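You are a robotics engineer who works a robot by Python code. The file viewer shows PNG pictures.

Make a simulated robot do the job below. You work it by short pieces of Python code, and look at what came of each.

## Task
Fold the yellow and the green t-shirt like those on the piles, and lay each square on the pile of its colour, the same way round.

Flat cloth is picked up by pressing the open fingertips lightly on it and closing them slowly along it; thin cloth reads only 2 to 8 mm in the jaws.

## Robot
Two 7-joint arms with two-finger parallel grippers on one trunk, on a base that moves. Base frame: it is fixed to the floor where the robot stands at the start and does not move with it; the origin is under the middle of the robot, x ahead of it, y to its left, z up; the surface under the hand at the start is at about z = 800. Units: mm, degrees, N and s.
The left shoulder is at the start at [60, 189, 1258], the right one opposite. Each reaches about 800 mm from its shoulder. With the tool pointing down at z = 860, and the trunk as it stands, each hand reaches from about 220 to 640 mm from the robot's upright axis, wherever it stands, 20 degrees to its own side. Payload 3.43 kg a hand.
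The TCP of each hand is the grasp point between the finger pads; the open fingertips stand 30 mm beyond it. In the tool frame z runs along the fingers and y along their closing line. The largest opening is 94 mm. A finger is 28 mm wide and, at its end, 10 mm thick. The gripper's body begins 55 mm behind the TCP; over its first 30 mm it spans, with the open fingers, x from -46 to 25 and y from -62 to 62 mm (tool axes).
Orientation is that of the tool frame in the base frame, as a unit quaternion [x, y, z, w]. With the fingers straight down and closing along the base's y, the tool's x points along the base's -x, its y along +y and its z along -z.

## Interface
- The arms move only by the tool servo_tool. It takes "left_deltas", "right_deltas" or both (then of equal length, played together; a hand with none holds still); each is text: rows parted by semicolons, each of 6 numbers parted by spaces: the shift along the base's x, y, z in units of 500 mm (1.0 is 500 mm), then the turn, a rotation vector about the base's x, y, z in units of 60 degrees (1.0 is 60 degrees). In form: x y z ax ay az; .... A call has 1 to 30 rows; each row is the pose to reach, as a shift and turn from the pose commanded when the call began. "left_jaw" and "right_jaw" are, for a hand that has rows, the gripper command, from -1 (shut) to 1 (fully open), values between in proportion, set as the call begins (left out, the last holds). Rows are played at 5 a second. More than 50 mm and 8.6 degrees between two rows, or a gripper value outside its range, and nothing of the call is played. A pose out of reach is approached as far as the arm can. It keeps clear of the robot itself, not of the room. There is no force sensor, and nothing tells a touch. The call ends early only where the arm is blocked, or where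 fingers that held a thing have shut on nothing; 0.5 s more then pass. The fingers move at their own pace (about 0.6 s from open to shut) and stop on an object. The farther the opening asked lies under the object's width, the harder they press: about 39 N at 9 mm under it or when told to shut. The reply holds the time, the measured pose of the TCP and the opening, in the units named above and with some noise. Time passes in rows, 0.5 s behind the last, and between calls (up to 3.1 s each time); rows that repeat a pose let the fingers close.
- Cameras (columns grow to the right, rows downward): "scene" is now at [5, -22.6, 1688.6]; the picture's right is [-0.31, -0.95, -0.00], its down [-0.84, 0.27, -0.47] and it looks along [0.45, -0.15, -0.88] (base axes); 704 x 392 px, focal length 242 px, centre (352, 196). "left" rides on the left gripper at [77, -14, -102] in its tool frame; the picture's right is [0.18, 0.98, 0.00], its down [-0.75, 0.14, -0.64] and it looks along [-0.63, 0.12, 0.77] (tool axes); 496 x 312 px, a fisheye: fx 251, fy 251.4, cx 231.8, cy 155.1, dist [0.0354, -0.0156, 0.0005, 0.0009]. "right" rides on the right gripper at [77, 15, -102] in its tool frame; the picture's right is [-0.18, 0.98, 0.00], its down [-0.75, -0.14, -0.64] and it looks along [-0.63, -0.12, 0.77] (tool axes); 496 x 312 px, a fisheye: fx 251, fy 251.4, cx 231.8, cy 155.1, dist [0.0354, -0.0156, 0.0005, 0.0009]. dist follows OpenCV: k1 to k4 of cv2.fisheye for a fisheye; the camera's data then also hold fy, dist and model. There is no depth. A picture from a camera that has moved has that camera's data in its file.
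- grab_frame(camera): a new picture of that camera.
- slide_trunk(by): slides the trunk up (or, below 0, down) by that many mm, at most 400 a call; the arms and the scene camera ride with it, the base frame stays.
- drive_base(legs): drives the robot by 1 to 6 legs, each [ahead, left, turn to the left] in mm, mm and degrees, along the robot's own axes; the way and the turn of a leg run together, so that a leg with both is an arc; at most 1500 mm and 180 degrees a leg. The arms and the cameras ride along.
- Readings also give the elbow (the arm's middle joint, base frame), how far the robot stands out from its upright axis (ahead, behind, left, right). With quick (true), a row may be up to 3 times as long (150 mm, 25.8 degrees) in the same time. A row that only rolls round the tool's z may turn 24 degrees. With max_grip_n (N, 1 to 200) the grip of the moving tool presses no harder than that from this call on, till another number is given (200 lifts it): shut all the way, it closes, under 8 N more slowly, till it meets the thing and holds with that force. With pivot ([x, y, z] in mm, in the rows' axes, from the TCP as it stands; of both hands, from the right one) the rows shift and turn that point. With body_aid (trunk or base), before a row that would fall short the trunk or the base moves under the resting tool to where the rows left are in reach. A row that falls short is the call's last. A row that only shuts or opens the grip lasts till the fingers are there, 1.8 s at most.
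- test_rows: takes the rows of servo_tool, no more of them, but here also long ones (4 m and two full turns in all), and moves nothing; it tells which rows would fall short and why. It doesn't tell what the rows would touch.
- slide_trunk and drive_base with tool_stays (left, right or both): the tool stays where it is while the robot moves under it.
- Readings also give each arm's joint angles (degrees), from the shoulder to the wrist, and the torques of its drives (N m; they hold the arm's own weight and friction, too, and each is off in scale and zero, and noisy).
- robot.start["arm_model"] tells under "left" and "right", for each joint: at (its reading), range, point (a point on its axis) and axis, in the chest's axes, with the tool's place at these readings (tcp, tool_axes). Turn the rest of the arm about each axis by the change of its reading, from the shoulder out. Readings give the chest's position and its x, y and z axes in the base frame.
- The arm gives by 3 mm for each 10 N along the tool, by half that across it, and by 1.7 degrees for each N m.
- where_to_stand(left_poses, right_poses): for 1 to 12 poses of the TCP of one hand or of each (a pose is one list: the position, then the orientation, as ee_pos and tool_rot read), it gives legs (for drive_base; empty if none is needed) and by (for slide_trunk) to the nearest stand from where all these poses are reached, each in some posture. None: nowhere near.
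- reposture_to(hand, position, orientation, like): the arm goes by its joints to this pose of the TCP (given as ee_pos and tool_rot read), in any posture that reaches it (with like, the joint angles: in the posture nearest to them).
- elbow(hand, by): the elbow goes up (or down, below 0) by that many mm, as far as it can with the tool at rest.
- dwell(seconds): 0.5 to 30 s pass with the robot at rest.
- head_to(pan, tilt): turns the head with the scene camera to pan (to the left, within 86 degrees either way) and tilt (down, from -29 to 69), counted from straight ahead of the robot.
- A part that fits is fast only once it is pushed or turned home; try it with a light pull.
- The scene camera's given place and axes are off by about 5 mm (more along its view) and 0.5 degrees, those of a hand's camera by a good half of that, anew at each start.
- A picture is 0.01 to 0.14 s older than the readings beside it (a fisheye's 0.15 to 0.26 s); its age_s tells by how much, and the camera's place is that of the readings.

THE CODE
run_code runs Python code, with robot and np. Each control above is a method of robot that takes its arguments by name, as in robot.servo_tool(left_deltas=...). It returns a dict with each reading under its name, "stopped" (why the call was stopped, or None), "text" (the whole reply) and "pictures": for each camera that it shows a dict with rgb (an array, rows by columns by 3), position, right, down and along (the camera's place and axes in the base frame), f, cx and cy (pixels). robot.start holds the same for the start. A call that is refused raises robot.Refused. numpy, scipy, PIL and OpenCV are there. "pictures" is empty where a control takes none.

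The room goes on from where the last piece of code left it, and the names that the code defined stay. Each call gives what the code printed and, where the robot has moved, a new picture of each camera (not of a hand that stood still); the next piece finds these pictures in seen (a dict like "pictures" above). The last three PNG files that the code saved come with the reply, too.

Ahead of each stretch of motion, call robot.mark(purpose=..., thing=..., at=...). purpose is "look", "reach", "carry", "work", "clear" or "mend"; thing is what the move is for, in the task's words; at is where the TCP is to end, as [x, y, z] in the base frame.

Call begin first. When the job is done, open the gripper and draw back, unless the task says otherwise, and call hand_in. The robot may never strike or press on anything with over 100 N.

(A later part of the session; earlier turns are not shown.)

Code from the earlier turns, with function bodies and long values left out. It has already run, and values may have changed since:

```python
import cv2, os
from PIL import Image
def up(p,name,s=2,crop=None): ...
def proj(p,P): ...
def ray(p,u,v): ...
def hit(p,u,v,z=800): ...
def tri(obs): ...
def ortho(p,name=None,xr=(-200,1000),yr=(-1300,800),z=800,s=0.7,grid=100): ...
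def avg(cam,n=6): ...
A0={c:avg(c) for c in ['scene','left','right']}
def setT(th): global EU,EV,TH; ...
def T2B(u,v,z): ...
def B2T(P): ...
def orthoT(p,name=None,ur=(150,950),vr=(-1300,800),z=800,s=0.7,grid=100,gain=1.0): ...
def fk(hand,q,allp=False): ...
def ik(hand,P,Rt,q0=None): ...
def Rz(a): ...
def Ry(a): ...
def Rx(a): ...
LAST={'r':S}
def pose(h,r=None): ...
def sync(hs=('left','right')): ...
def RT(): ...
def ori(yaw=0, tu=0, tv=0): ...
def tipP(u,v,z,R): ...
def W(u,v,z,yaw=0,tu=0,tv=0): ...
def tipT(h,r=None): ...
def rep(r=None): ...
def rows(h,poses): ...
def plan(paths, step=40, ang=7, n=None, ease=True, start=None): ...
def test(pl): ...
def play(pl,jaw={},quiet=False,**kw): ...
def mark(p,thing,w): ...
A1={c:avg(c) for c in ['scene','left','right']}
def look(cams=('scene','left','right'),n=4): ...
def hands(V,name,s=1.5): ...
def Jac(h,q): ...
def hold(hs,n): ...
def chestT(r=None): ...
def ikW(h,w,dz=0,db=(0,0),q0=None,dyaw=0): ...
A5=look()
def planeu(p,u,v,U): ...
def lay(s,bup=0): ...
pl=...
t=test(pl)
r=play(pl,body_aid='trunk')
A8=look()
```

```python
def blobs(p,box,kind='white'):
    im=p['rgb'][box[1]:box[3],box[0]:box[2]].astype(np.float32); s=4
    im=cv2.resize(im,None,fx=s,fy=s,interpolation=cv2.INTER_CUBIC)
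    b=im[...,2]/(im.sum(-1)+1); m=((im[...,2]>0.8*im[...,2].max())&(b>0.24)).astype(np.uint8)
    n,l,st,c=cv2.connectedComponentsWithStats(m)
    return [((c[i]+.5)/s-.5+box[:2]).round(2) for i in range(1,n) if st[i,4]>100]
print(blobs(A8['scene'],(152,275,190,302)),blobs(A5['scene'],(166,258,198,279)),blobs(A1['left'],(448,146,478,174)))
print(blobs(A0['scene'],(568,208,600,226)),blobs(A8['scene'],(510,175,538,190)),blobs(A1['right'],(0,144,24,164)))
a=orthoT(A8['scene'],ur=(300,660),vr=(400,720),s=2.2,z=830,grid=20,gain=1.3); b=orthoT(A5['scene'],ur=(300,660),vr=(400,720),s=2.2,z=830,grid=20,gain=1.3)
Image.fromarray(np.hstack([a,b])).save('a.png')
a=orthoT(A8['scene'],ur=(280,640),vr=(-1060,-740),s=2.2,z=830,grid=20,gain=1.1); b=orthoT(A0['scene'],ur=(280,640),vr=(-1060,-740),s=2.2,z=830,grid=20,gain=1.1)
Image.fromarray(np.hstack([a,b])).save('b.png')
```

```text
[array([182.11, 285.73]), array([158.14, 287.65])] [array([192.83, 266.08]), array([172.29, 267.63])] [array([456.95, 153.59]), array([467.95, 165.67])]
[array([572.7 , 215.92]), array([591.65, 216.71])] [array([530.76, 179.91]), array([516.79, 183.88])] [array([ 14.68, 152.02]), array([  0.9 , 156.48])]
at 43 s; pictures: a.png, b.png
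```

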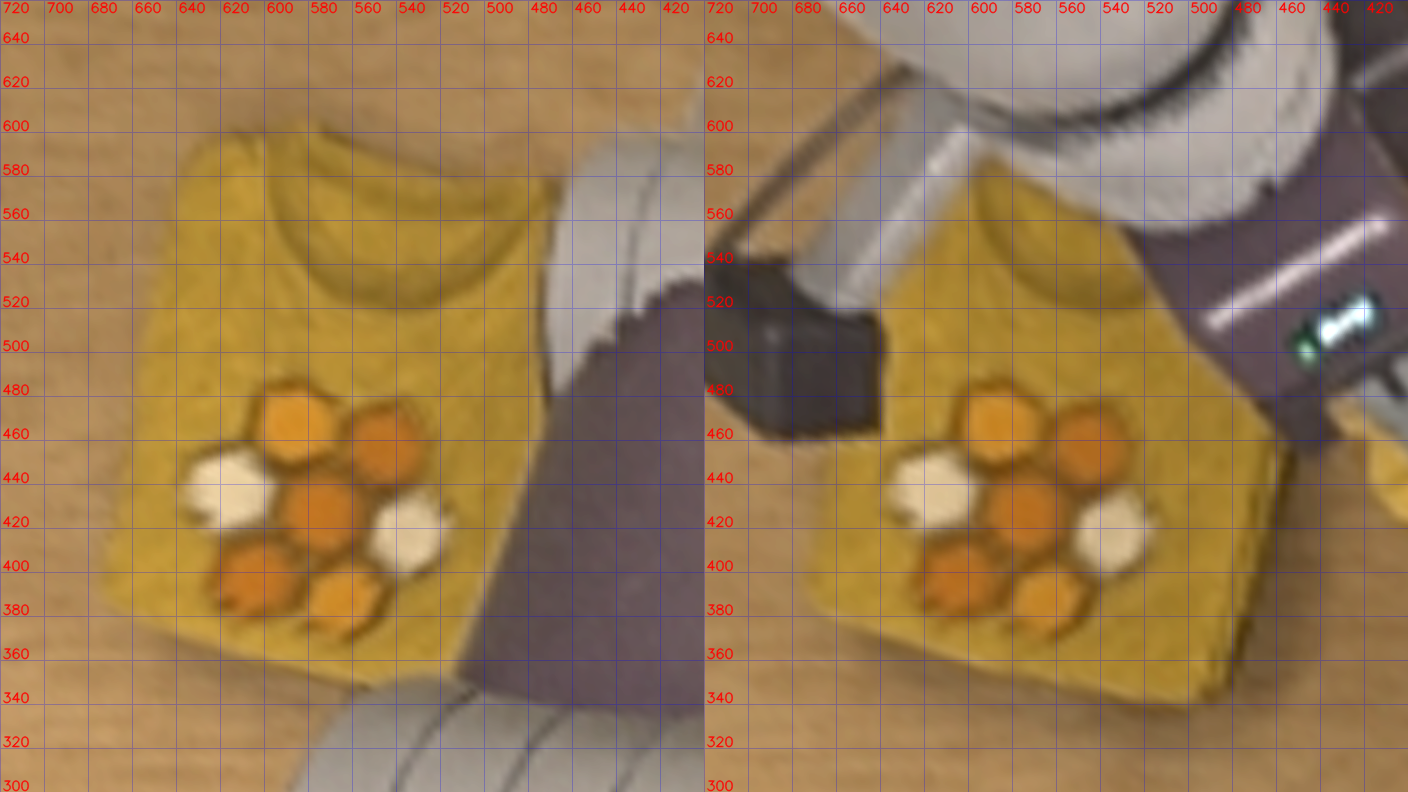

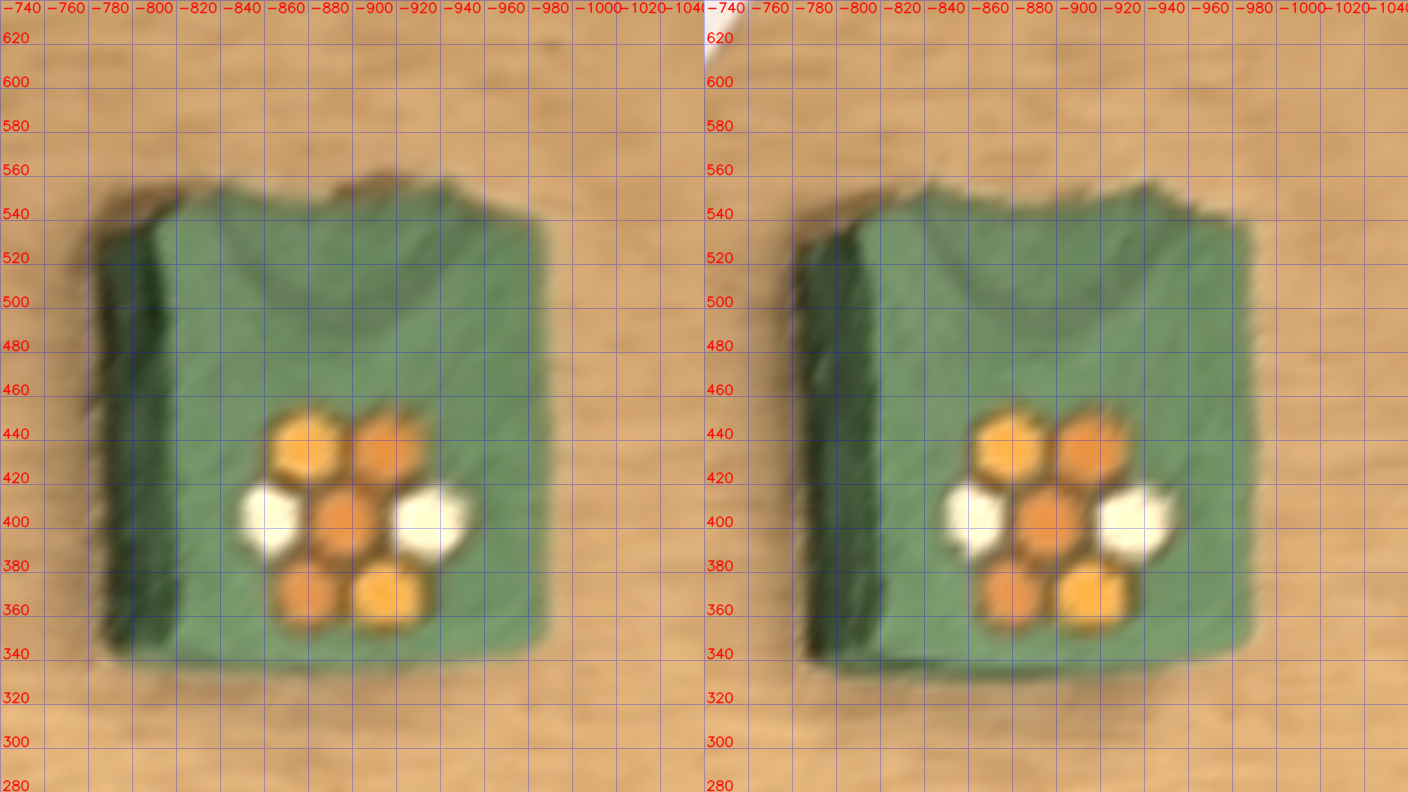

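```python
sync()
mark('work','yellow t-shirt',W(612,145,818,-62))
pl=plan({'left':[W(755,137,885,-60,26),W(695,142,912,-61,18),W(640,144,875,-62,8),W(612,145,819,-62,0)],
         'right':[W(712,-234,826,89,20),W(702,-228,834,88,14),W(688,-224,828,87,7),W(679,-222,815,87,0)]},step=22)
t=test(pl)
if 'every row' in t['text']:
    r=play(pl)
    A9=look()
    orthoT(A9['scene'],'a.png',ur=(300,900),vr=(-350,500),s=1.6,z=803,grid=50,gain=1.25); hands(A9,'b.png')
```

```text
14 rows: every row is in reach
t 46.7 stopped None base [102.6, -14.6, -19.3] chest [104.9, -16.2, 1310.2] out [630.0, 250.0, 260.0, 340.0]
left tip [612.7 145.7 818.5] err [ 0.5  0.5 -0.5] [ 0.2 -0.3  0.4] w 3.5 q [-7.9, 89.2, -4.9, 74.2, -0.8, 21.1, -52.8] tq [-0.22, -23.26, -9.89, -2.84, -0.27, 0.05, 0.01]
right tip [ 678.9 -221.9  815.1] err [-0.3  0.2  0.1] [-0.1 -0.3  0. ] w 4.1 q [5.5, 95.0, 11.6, 28.0, -0.1, 44.7, -92.6] tq [0.79, -15.41, -8.5, -4.55, -0.09, 0.09, 0.04]
at 47 s; pictures: scene, right, left, a.png, b.png
```

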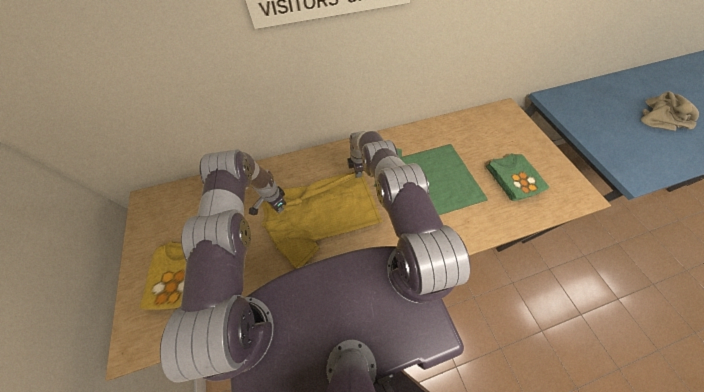

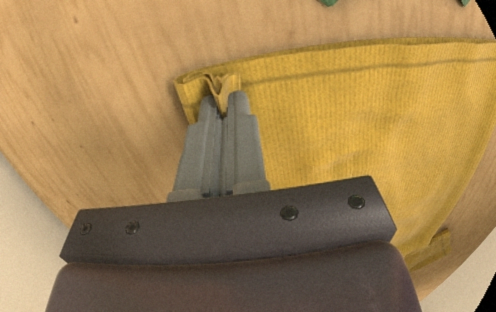

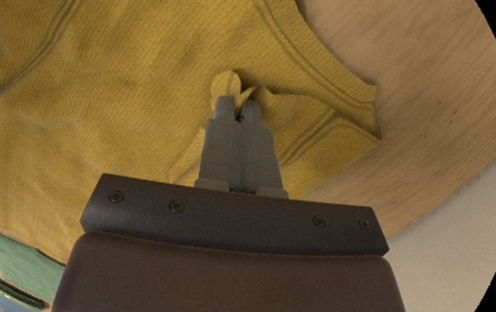

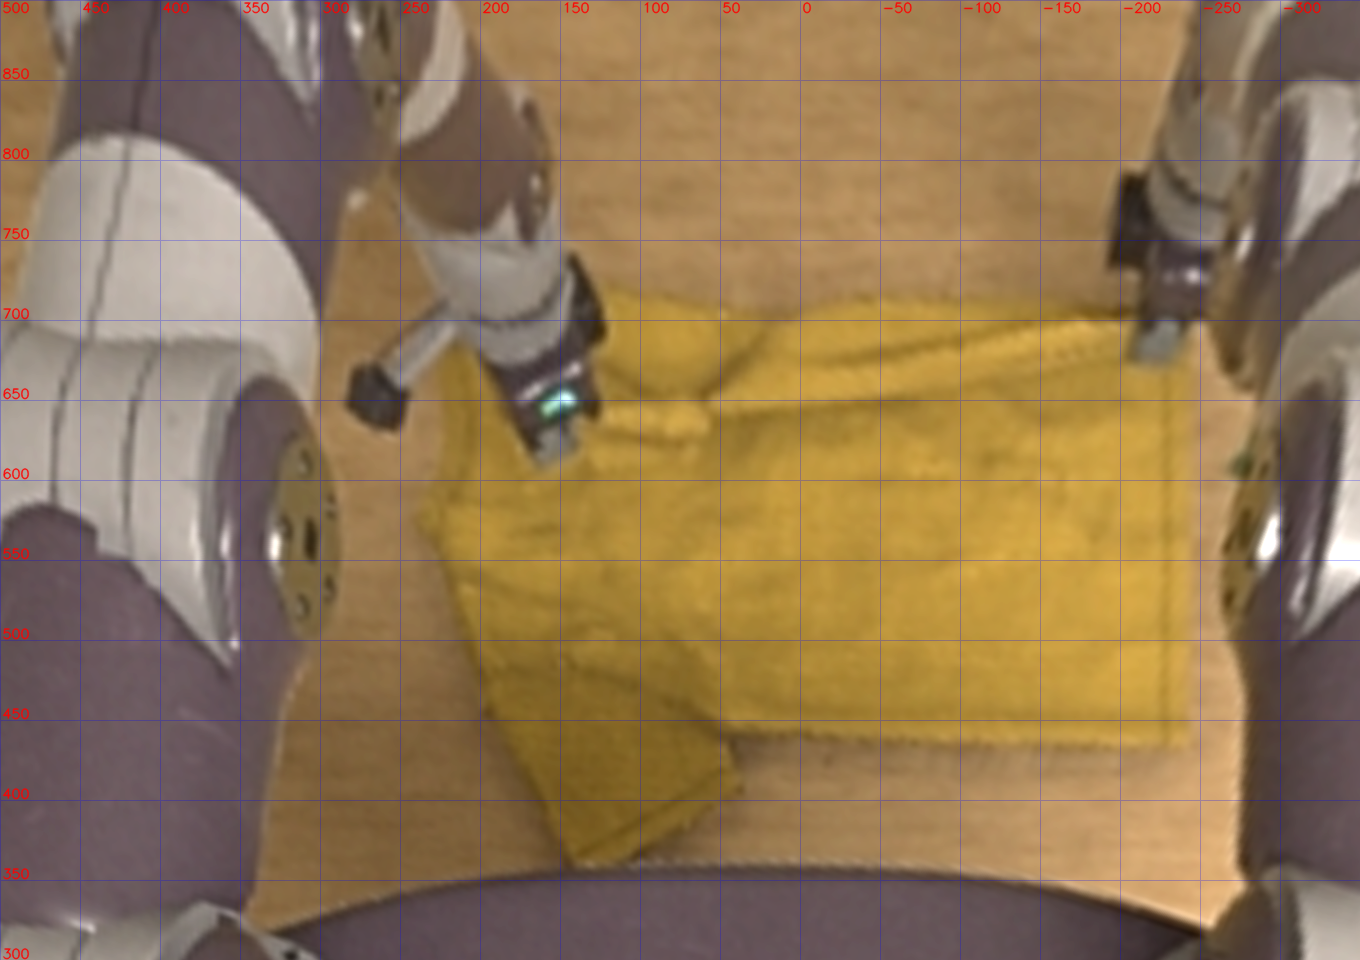

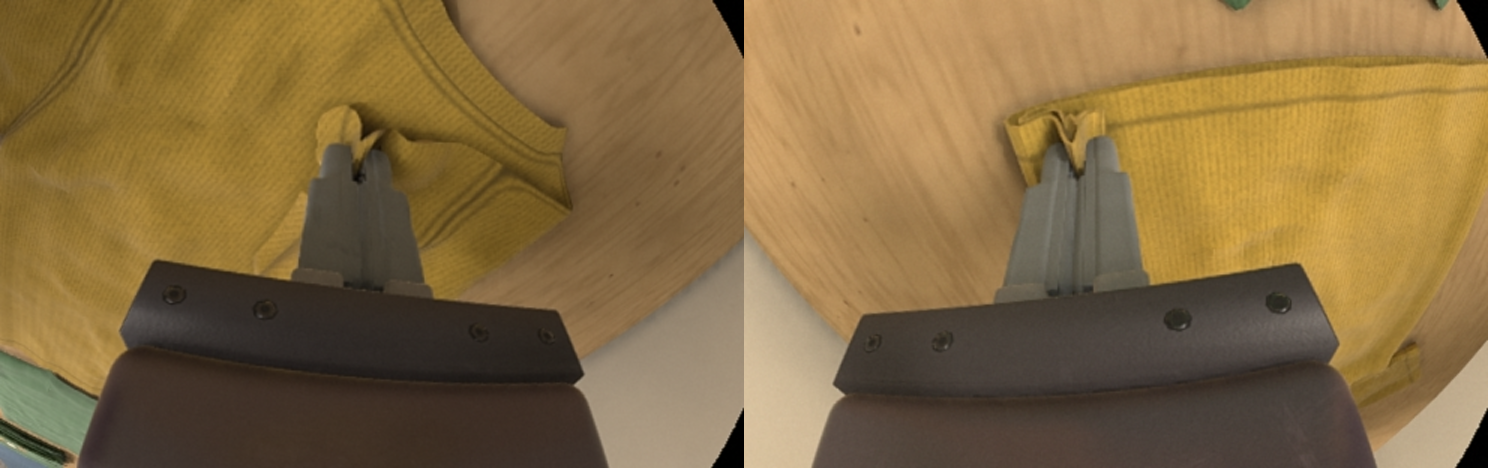

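```python
mark('clear','yellow t-shirt',W(590,133,814,-62))
pl={'left':[W(600,139,816,-62),W(590,133,814,-62),W(590,133,814,-62)],'right':[W(666,-221,813,87),W(654,-221,812,87),W(654,-221,812,87)]}
r=play(pl,jaw={'left':50,'right':50})
A10=look()
orthoT(A10['scene'],'a.png',ur=(300,900),vr=(-350,500),s=1.6,z=803,grid=50,gain=1.25); hands(A10,'b.png')
```

```text
t 47.7 stopped None base [102.6, -14.6, -19.3] chest [105.1, -16.3, 1310.2] out [600.0, 250.0, 260.0, 340.0]
left tip [590.7 134.1 813.5] err [ 0.5  0.9 -0.5] [ 0.4 -0.3  0.3] w 50.2 q [-9.8, 87.2, -2.7, 78.6, -1.4, 16.5, -50.3] tq [-0.2, -22.81, -9.46, -2.58, 0.01, 0.17, -0.06]
right tip [ 654.2 -221.1  812. ] err [0.1 0.  0. ] [-0.1 -0.3  0. ] w 49.7 q [5.7, 86.0, 20.6, 36.0, -0.1, 36.8, -92.9] tq [0.39, -14.55, -8.18, -4.11, -0.04, 0.14, 0.04]
at 48 s; pictures: scene, right, left, a.png, b.png
```

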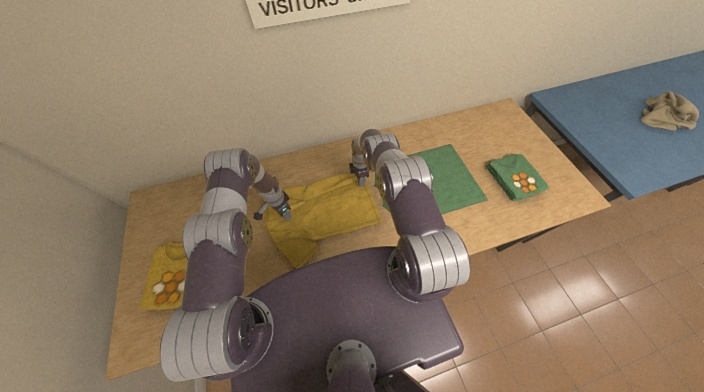

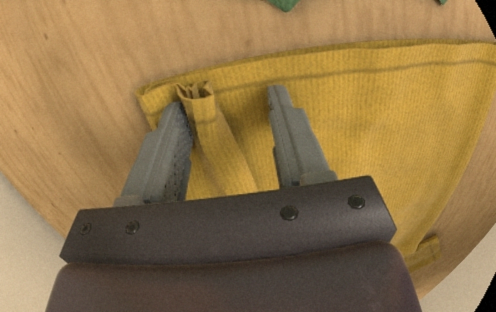

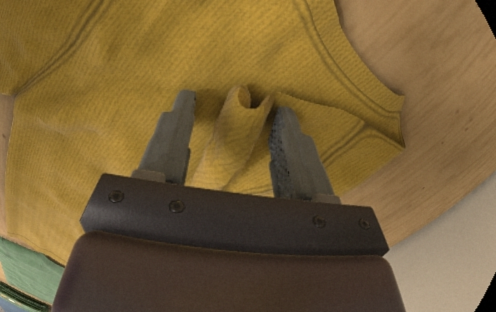

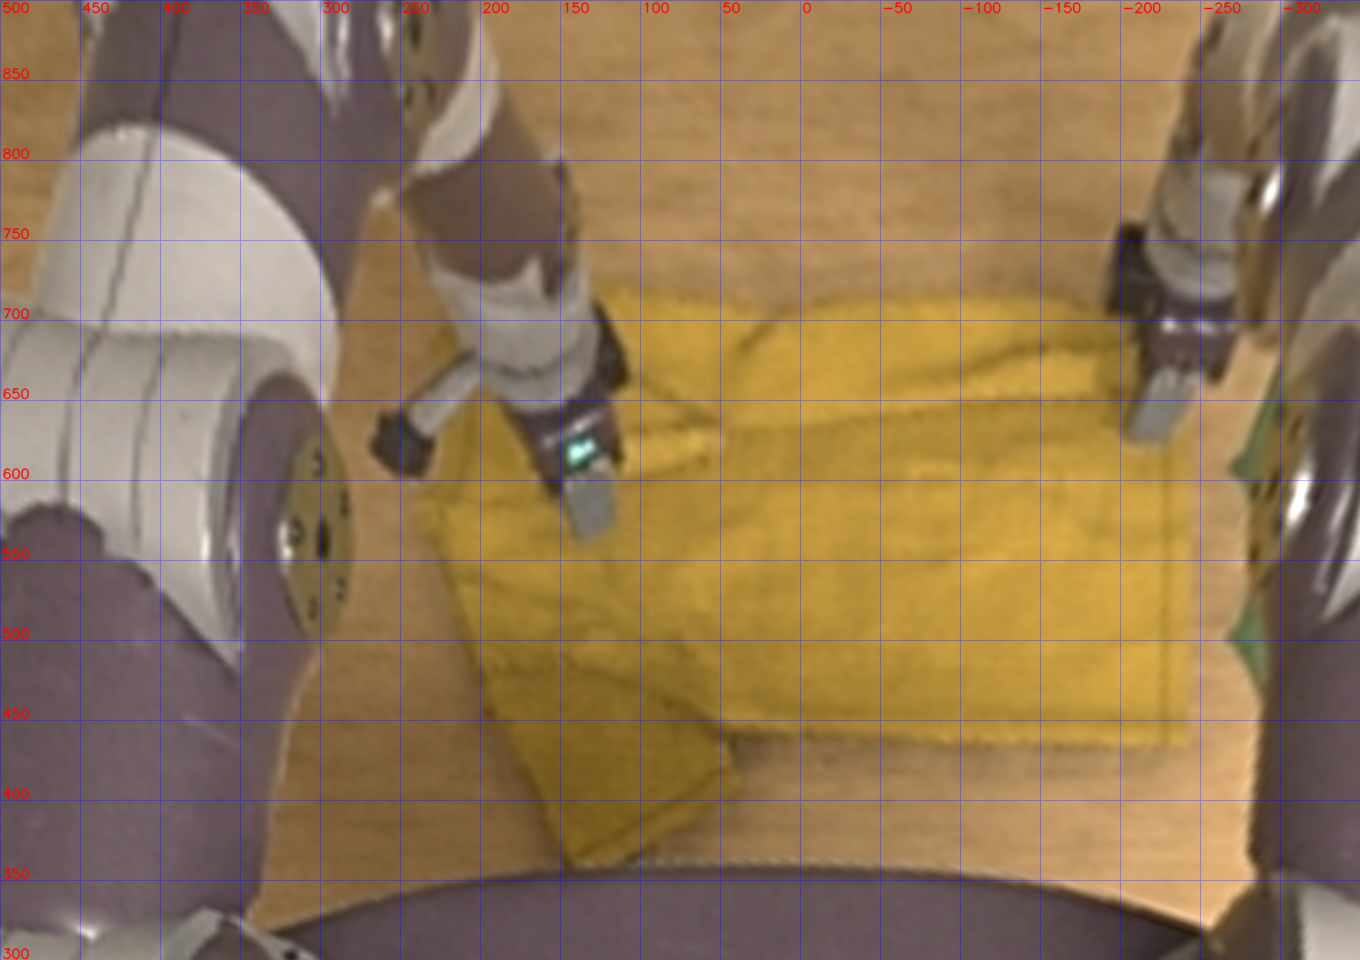

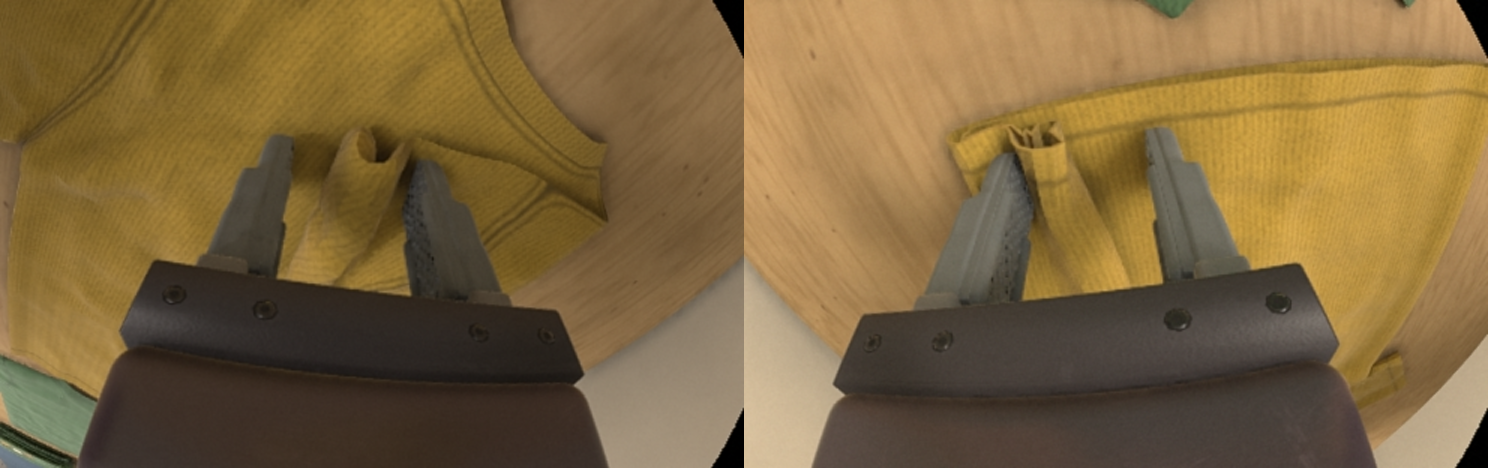

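```python
mark('work','yellow t-shirt',W(560,116,813,-62))
pl=plan({'left':[W(560,116,813,-62)],'right':[W(624,-220,812,87)]},step=12,ease=False)
r=play(pl)
A11=look()
orthoT(A11['scene'],'a.png',ur=(300,900),vr=(-350,500),s=1.6,z=803,grid=50,gain=1.25); hands(A11,'b.png')
```

```text
t 49.3 stopped None base [102.6, -14.6, -19.3] chest [104.6, -16.3, 1310.2] out [570.0, 250.0, 270.0, 340.0]
left tip [560.2 116.9 813.3] err [0.1 0.7 0.3] [ 0.4 -0.3  0.3] w 50.2 q [-12.9, 84.1, 0.1, 84.6, -2.2, 10.8, -46.3] tq [-0.33, -21.78, -9.0, -2.23, -0.08, 0.13, -0.05]
right tip [ 624.7 -220.1  811.5] err [ 0.5 -0.1 -0.5] [-0.1 -0.3  0. ] w 49.7 q [6.0, 78.1, 28.2, 43.8, -0.1, 29.5, -93.1] tq [0.2, -14.0, -7.7, -3.72, -0.03, 0.12, 0.05]
at 49 s; pictures: scene, right, left, a.png, b.png
```

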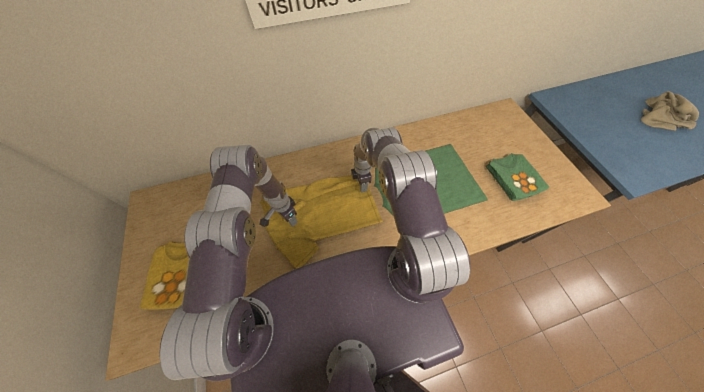

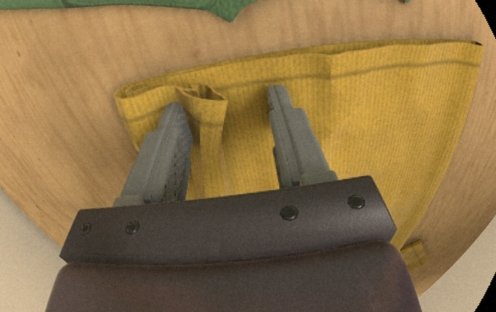

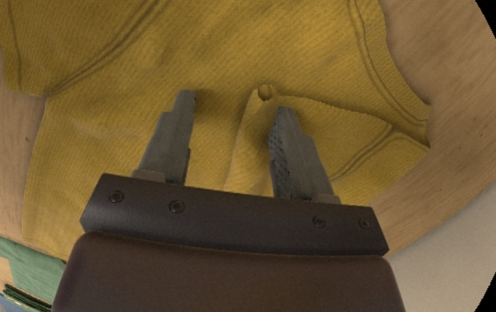

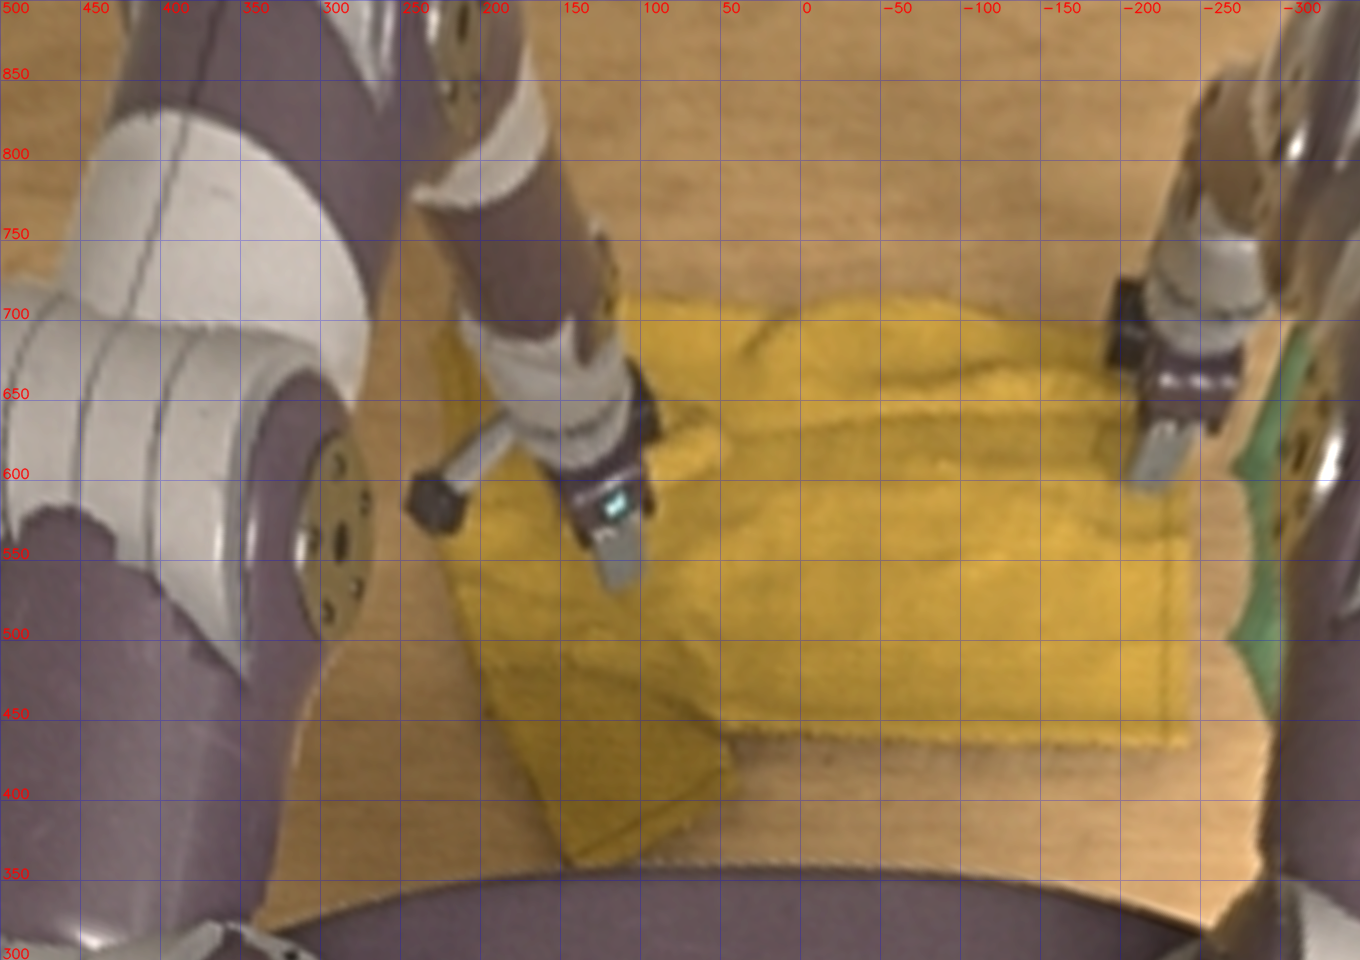

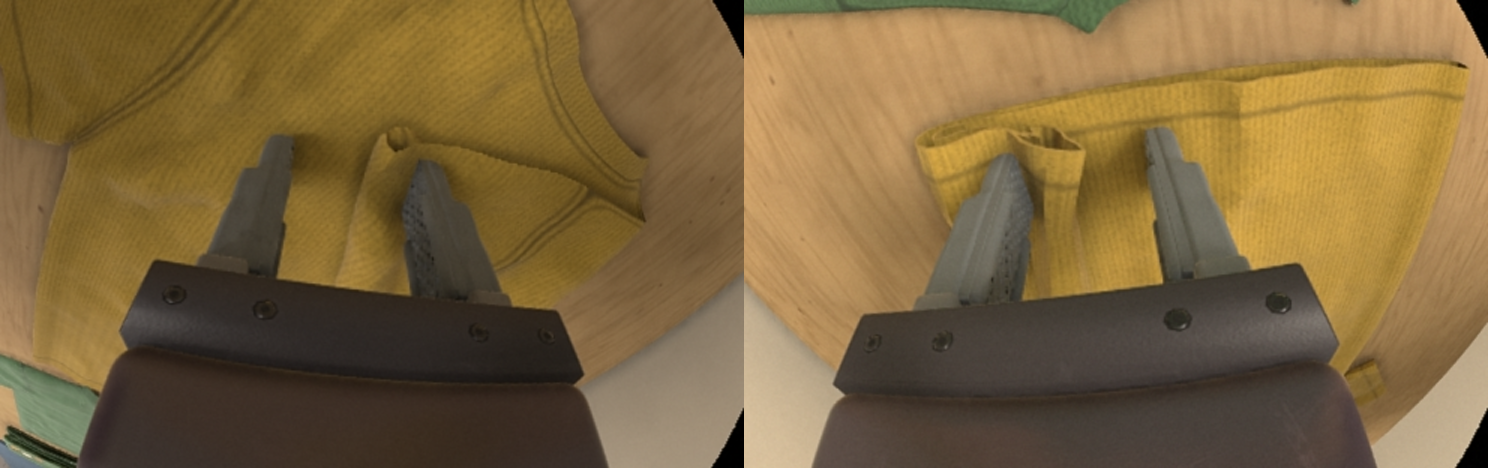

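```python
a=orthoT(A11['left'],ur=(500,760),vr=(20,280),s=2.7,grid=20,z=812,gain=1.5); b=orthoT(A11['right'],ur=(500,760),vr=(-300,-40),s=2.7,grid=20,z=810,gain=1.1)
Image.fromarray(np.hstack([a,b])).save('a.png')
a=cv2.resize(A11['left']['rgb'][60:200,190:350],None,fx=4.5,fy=4.5,interpolation=cv2.INTER_CUBIC); b=cv2.resize(A11['right']['rgb'][60:200,100:260],None,fx=4.5,fy=4.5,interpolation=cv2.INTER_CUBIC)
Image.fromarray(np.hstack([np.clip(a*1.6,0,255).astype(np.uint8),b])).save('b.png')
```

```text
at 49 s; pictures: a.png, b.png
```

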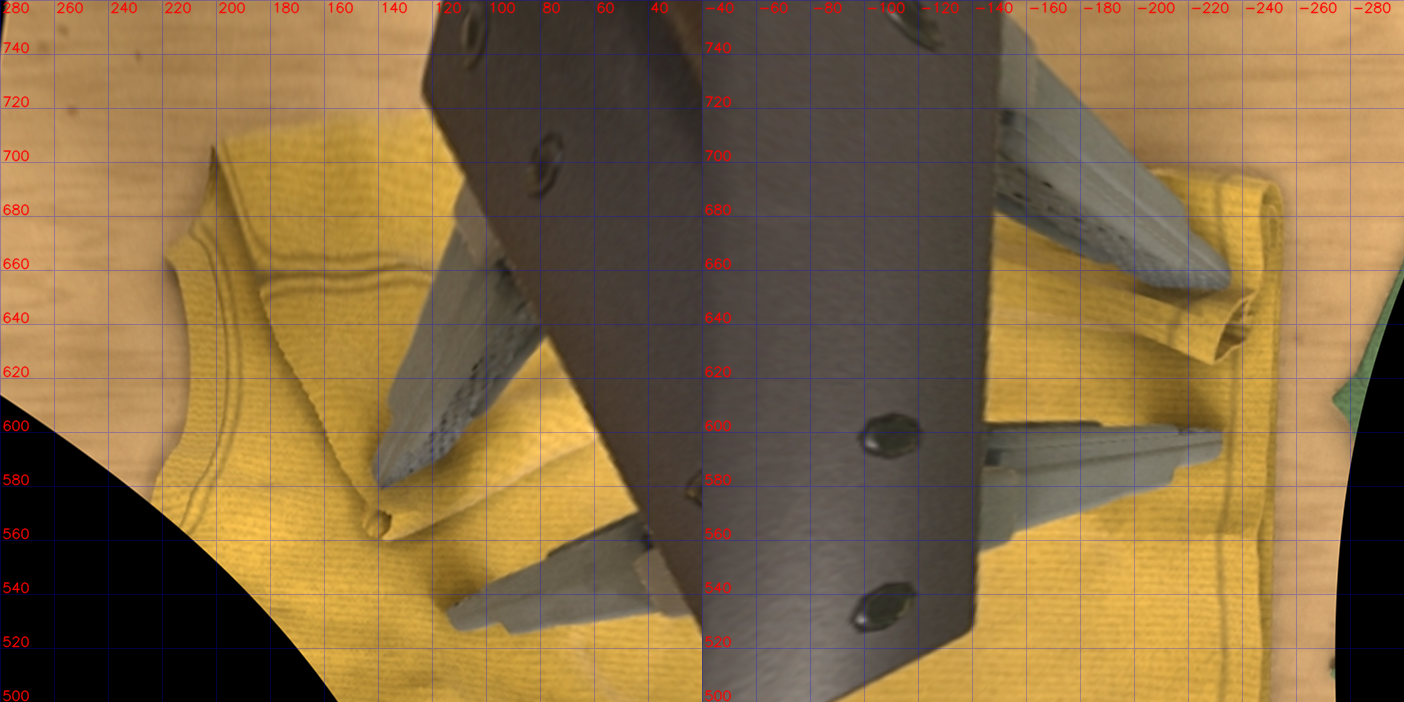

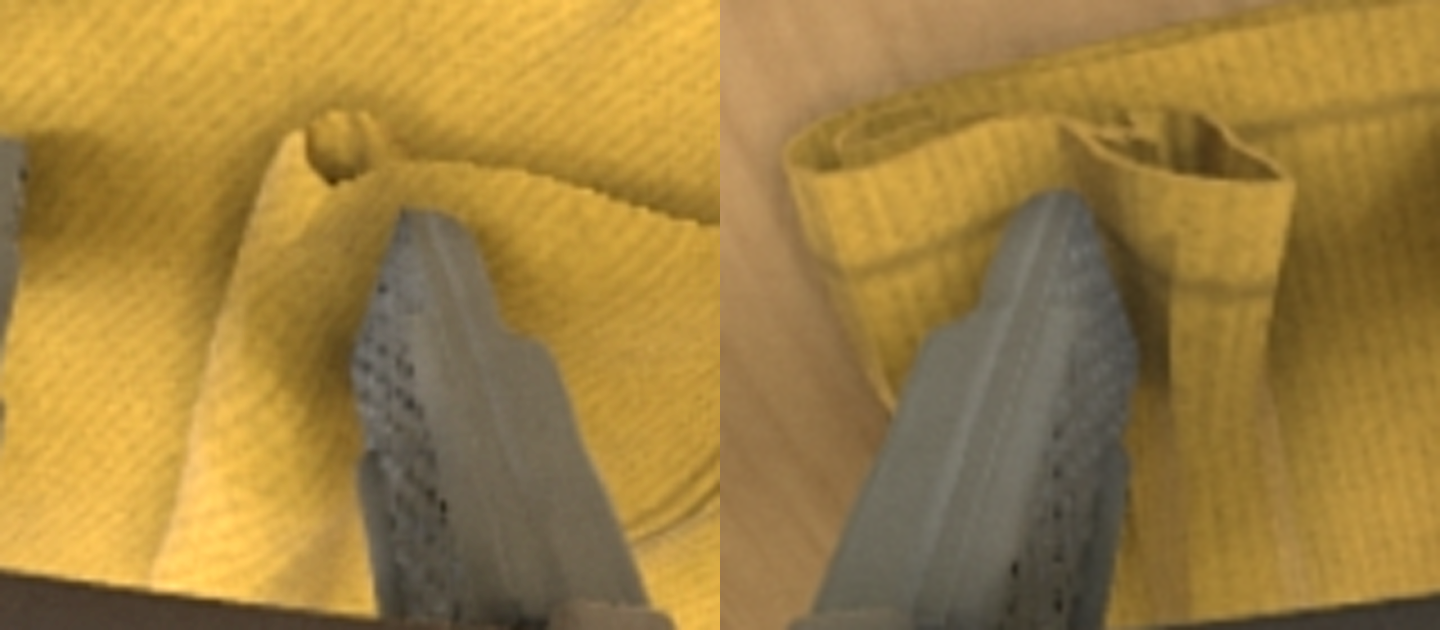

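```python
mark('mend','yellow t-shirt',W(603,132,868,-62))
pl={'left':[W(566,119,811,-62),W(572,122,810,-62)]+[W(573,123,810,-62)]*2,'right':[W(631,-220,811,87),W(637,-220,810,87)]+[W(638,-220,810,87)]*2}
r=play(pl,jaw={'left':0,'right':0})
pl=plan({'left':[W(583,126,845,-62),W(605,133,870,-62)],'right':[W(655,-221,832,87),W(675,-221,848,87)]},step=22)
r=play(pl)
A12=look(('left','right')); hands(A12,'a.png')
```

```text
t 50.6 stopped None base [102.6, -14.6, -19.3] chest [104.9, -16.2, 1310.2] out [590.0, 250.0, 260.0, 340.0]
left tip [574.  123.4 809.6] err [ 0.9  0.3 -0.4] [ 0.2 -0.2  0.3] w 15.4 q [-11.6, 86.1, -0.9, 81.1, -1.0, 13.5, -48.9] tq [-0.62, -22.04, -9.01, -2.51, -0.18, -0.1, 0.0]
right tip [ 637.9 -220.2  809.6] err [-0.1 -0.2 -0.4] [0. 0. 0.] w 7.8 q [5.8, 82.3, 24.4, 39.8, 0.0, 33.3, -93.1] tq [0.73, -14.14, -7.68, -3.76, 0.06, 0.09, -0.04]
t 52.2 stopped None base [102.6, -14.6, -19.3] chest [104.9, -16.3, 1310.2] out [620.0, 250.0, 260.0, 340.0]
left tip [605.4 133.9 870.3] err [0.4 0.7 0.3] [0.3 0.  0.3] w 3.2 q [-9.4, 78.6, -2.7, 83.2, -0.5, 20.8, -51.5] tq [-0.56, -22.72, -9.82, -2.94, -0.22, -0.04, 0.02]
right tip [ 675.3 -221.4  847.7] err [ 0.3 -0.3 -0.3] [-0.1 -0.1 -0.1] w 4.3 q [5.5, 83.8, 18.0, 35.8, -0.1, 42.1, -92.5] tq [0.42, -15.48, -8.44, -4.35, -0.03, -0.04, 0.02]
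at 52 s; pictures: scene, right, left, a.png
```

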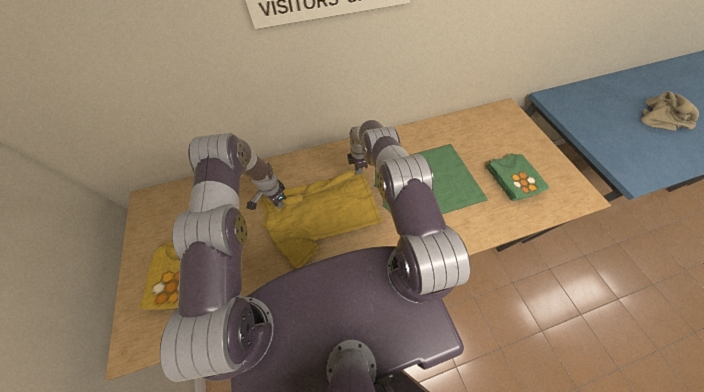

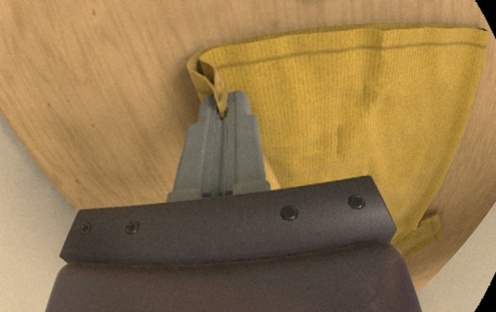

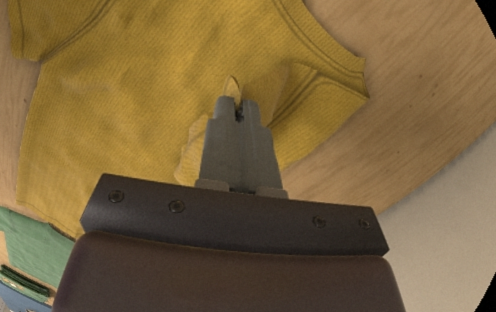

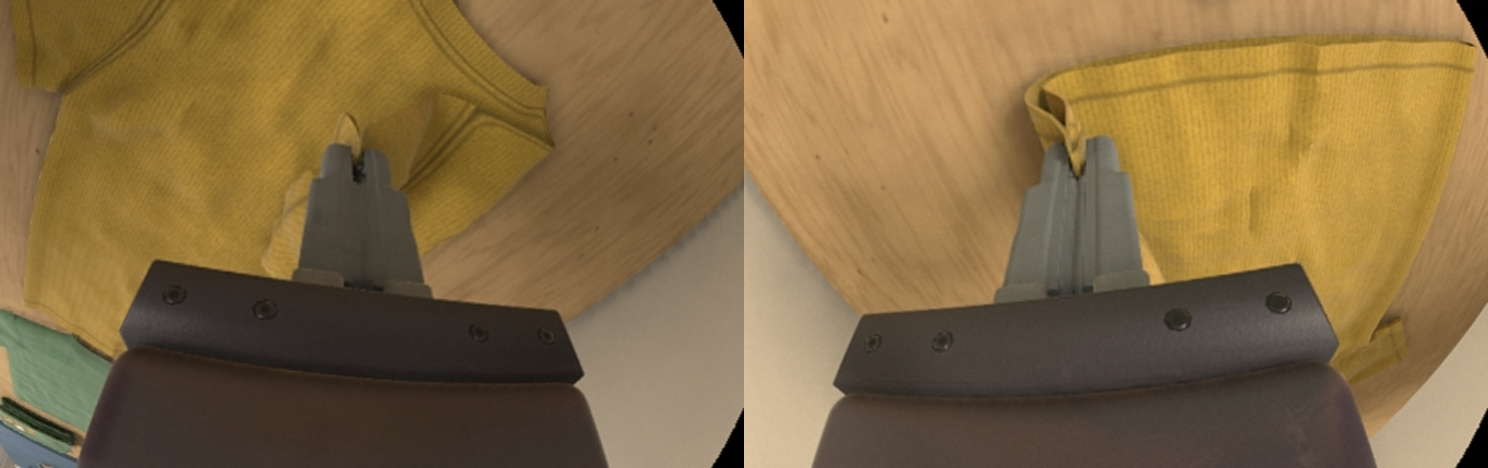

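```python
mark('clear','yellow t-shirt',W(595,130,885,-62))
r=play({'left':[W(600,131,875,-62),W(595,130,885,-62)],'right':[W(668,-221,853,87),W(660,-221,865,87)]},jaw={'left':80,'right':80},max_grip_n=200)
A13=look()
orthoT(A13['scene'],'a.png',ur=(300,900),vr=(-350,500),s=1.6,z=803,grid=50,gain=1.25); hands(A13,'b.png')
```

```text
t 53.5 stopped None base [102.6, -14.6, -19.3] chest [104.7, -16.2, 1310.2] out [610.0, 250.0, 260.0, 340.0]
left tip [595.  130.6 884.7] err [-0.2  0.6 -0.3] [ 0.  -0.3  0.4] w 79.7 q [-10.0, 74.6, -1.6, 87.9, -0.4, 18.6, -51.0] tq [-0.28, -22.96, -9.56, -2.7, -0.13, 0.01, -0.04]
right tip [ 660.4 -221.1  864.9] err [ 0.4 -0.1 -0.1] [ 0.  -0.2 -0.2] w 80.2 q [5.7, 75.0, 23.8, 43.2, 0.0, 37.8, -92.7] tq [0.49, -14.97, -8.38, -4.14, -0.01, 0.1, 0.03]
at 54 s; pictures: scene, right, left, a.png, b.png
```

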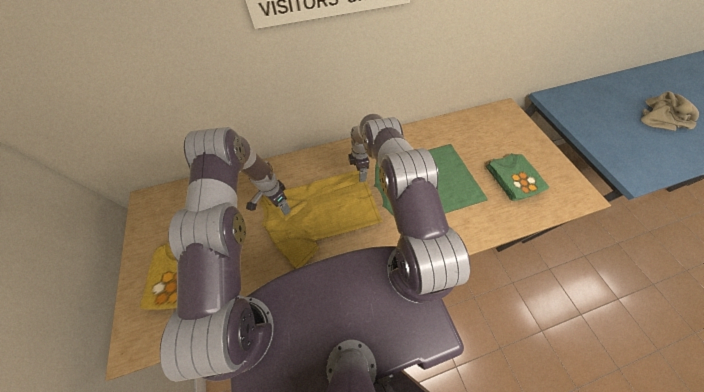

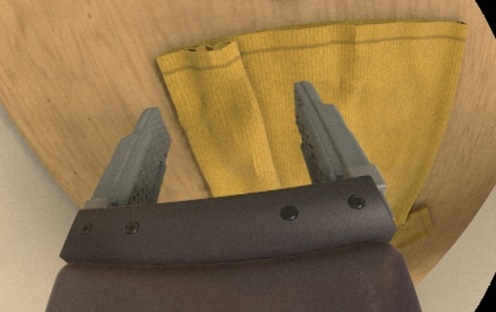

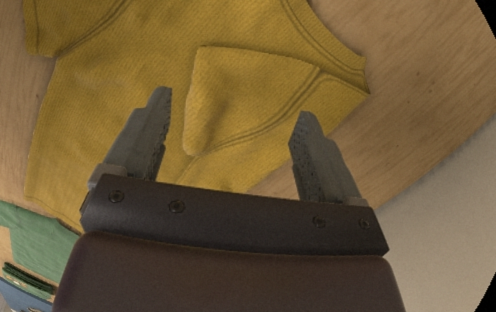

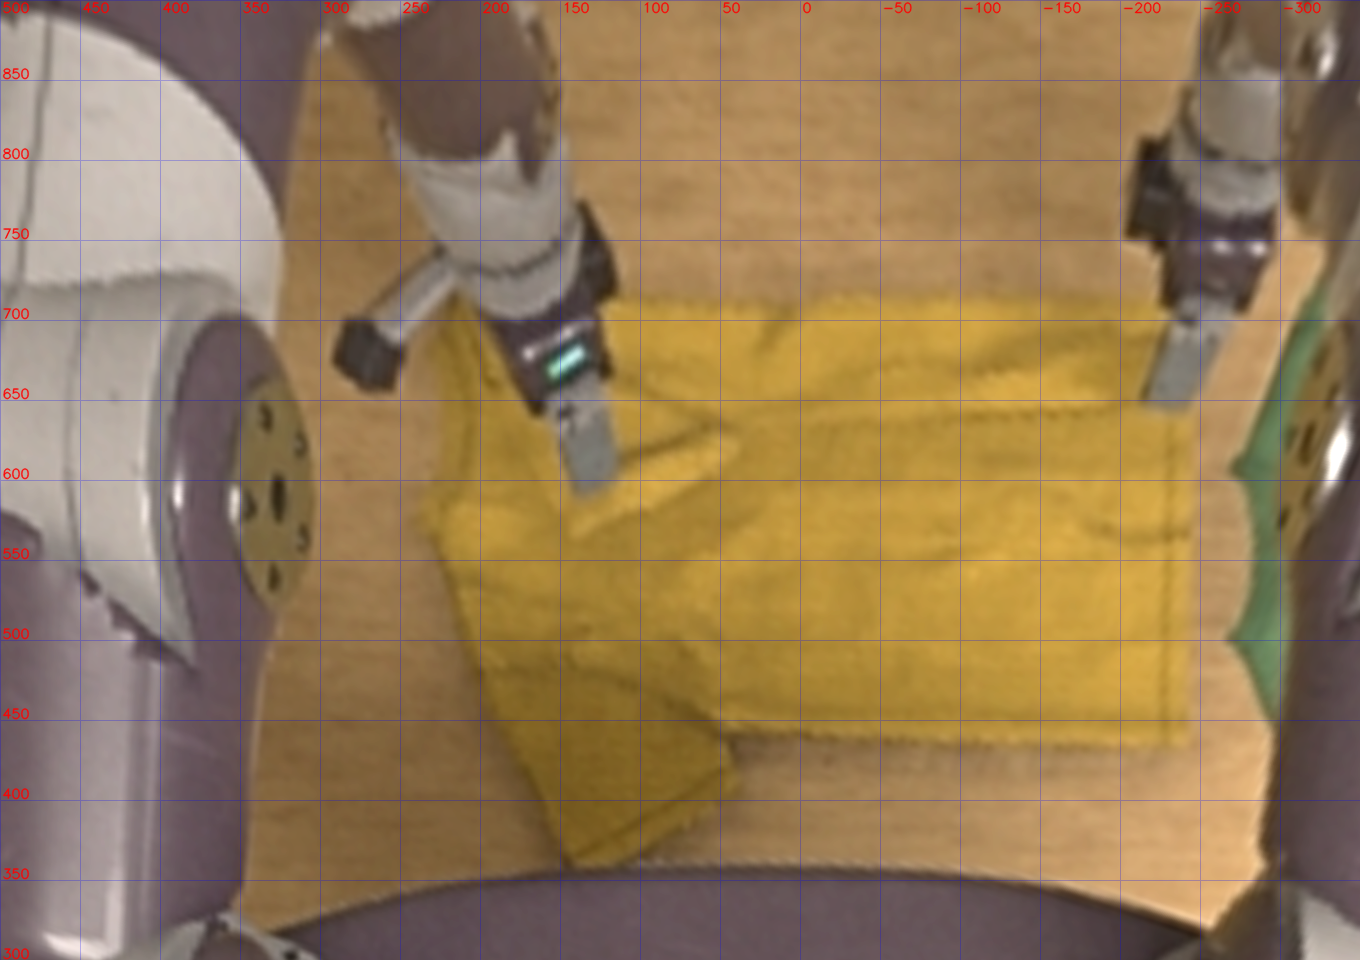

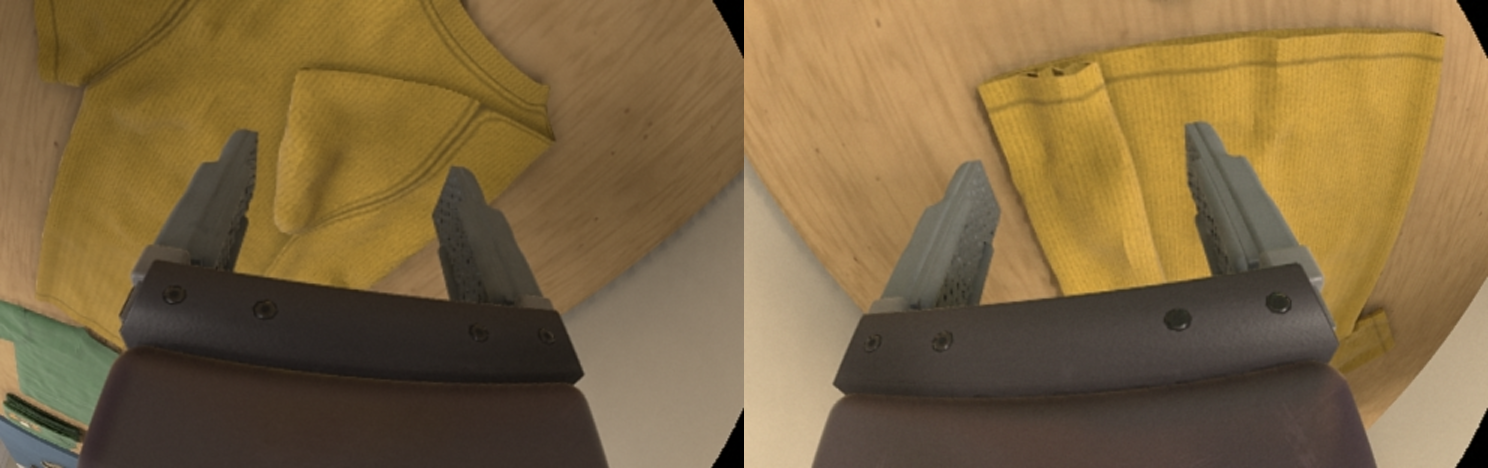

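```python
mark('reach','yellow t-shirt',W(387,129,800,-62))
pl=plan({'left':[W(470,129,885,-62),W(387,129,840,-62)],'right':[W(540,-221,875,88),W(462,-221,840,89)]},step=42)
t=test(pl)
if 'every row' in t['text']:
    r=play(pl,jaw={'left':36,'right':36})
    A14=look()
    def duo(V,name,cl,cr,z=803,half=130,gl=1.4,gr=1.05):
        a=orthoT(V['left'],ur=(cl[0]-half,cl[0]+half),vr=(cl[1]-half,cl[1]+half),s=350/half,grid=20,z=z,gain=gl); b=orthoT(V['right'],ur=(cr[0]-half,cr[0]+half),vr=(cr[1]-half,cr[1]+half),s=350/half,grid=20,z=z,gain=gr)
        Image.fromarray(np.hstack([a,b])).save(name)
    duo(A14,'a.png',(450,130),(540,-200),half=150)
    orthoT(A14['scene'],'b.png',ur=(300,900),vr=(-350,500),s=1.6,z=803,grid=50,gain=1.25)
```

```text
7 rows: every row is in reach
t 55.5 stopped None base [102.6, -14.6, -19.3] chest [103.8, -15.8, 1310.2] out [430.0, 250.0, 270.0, 340.0]
left tip [386.8 129.8 840.1] err [-0.3  0.7  0.1] [ 0.2 -0.3  0.3] w 35.9 q [-19.3, 71.3, 14.7, 117.4, 0.8, -23.8, -42.9] tq [0.02, -17.3, -4.89, 0.73, -0.22, 0.1, 0.01]
right tip [ 462.4 -221.1  840.7] err [ 0.3 -0.2  0.7] [ 0.1 -0.2 -0.2] w 35.6 q [9.5, 47.5, 56.2, 75.0, 4.6, 1.0, -103.1] tq [0.2, -10.14, -5.34, -0.65, -0.09, 0.11, 0.06]
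at 55 s; pictures: scene, right, left, a.png, b.png
```

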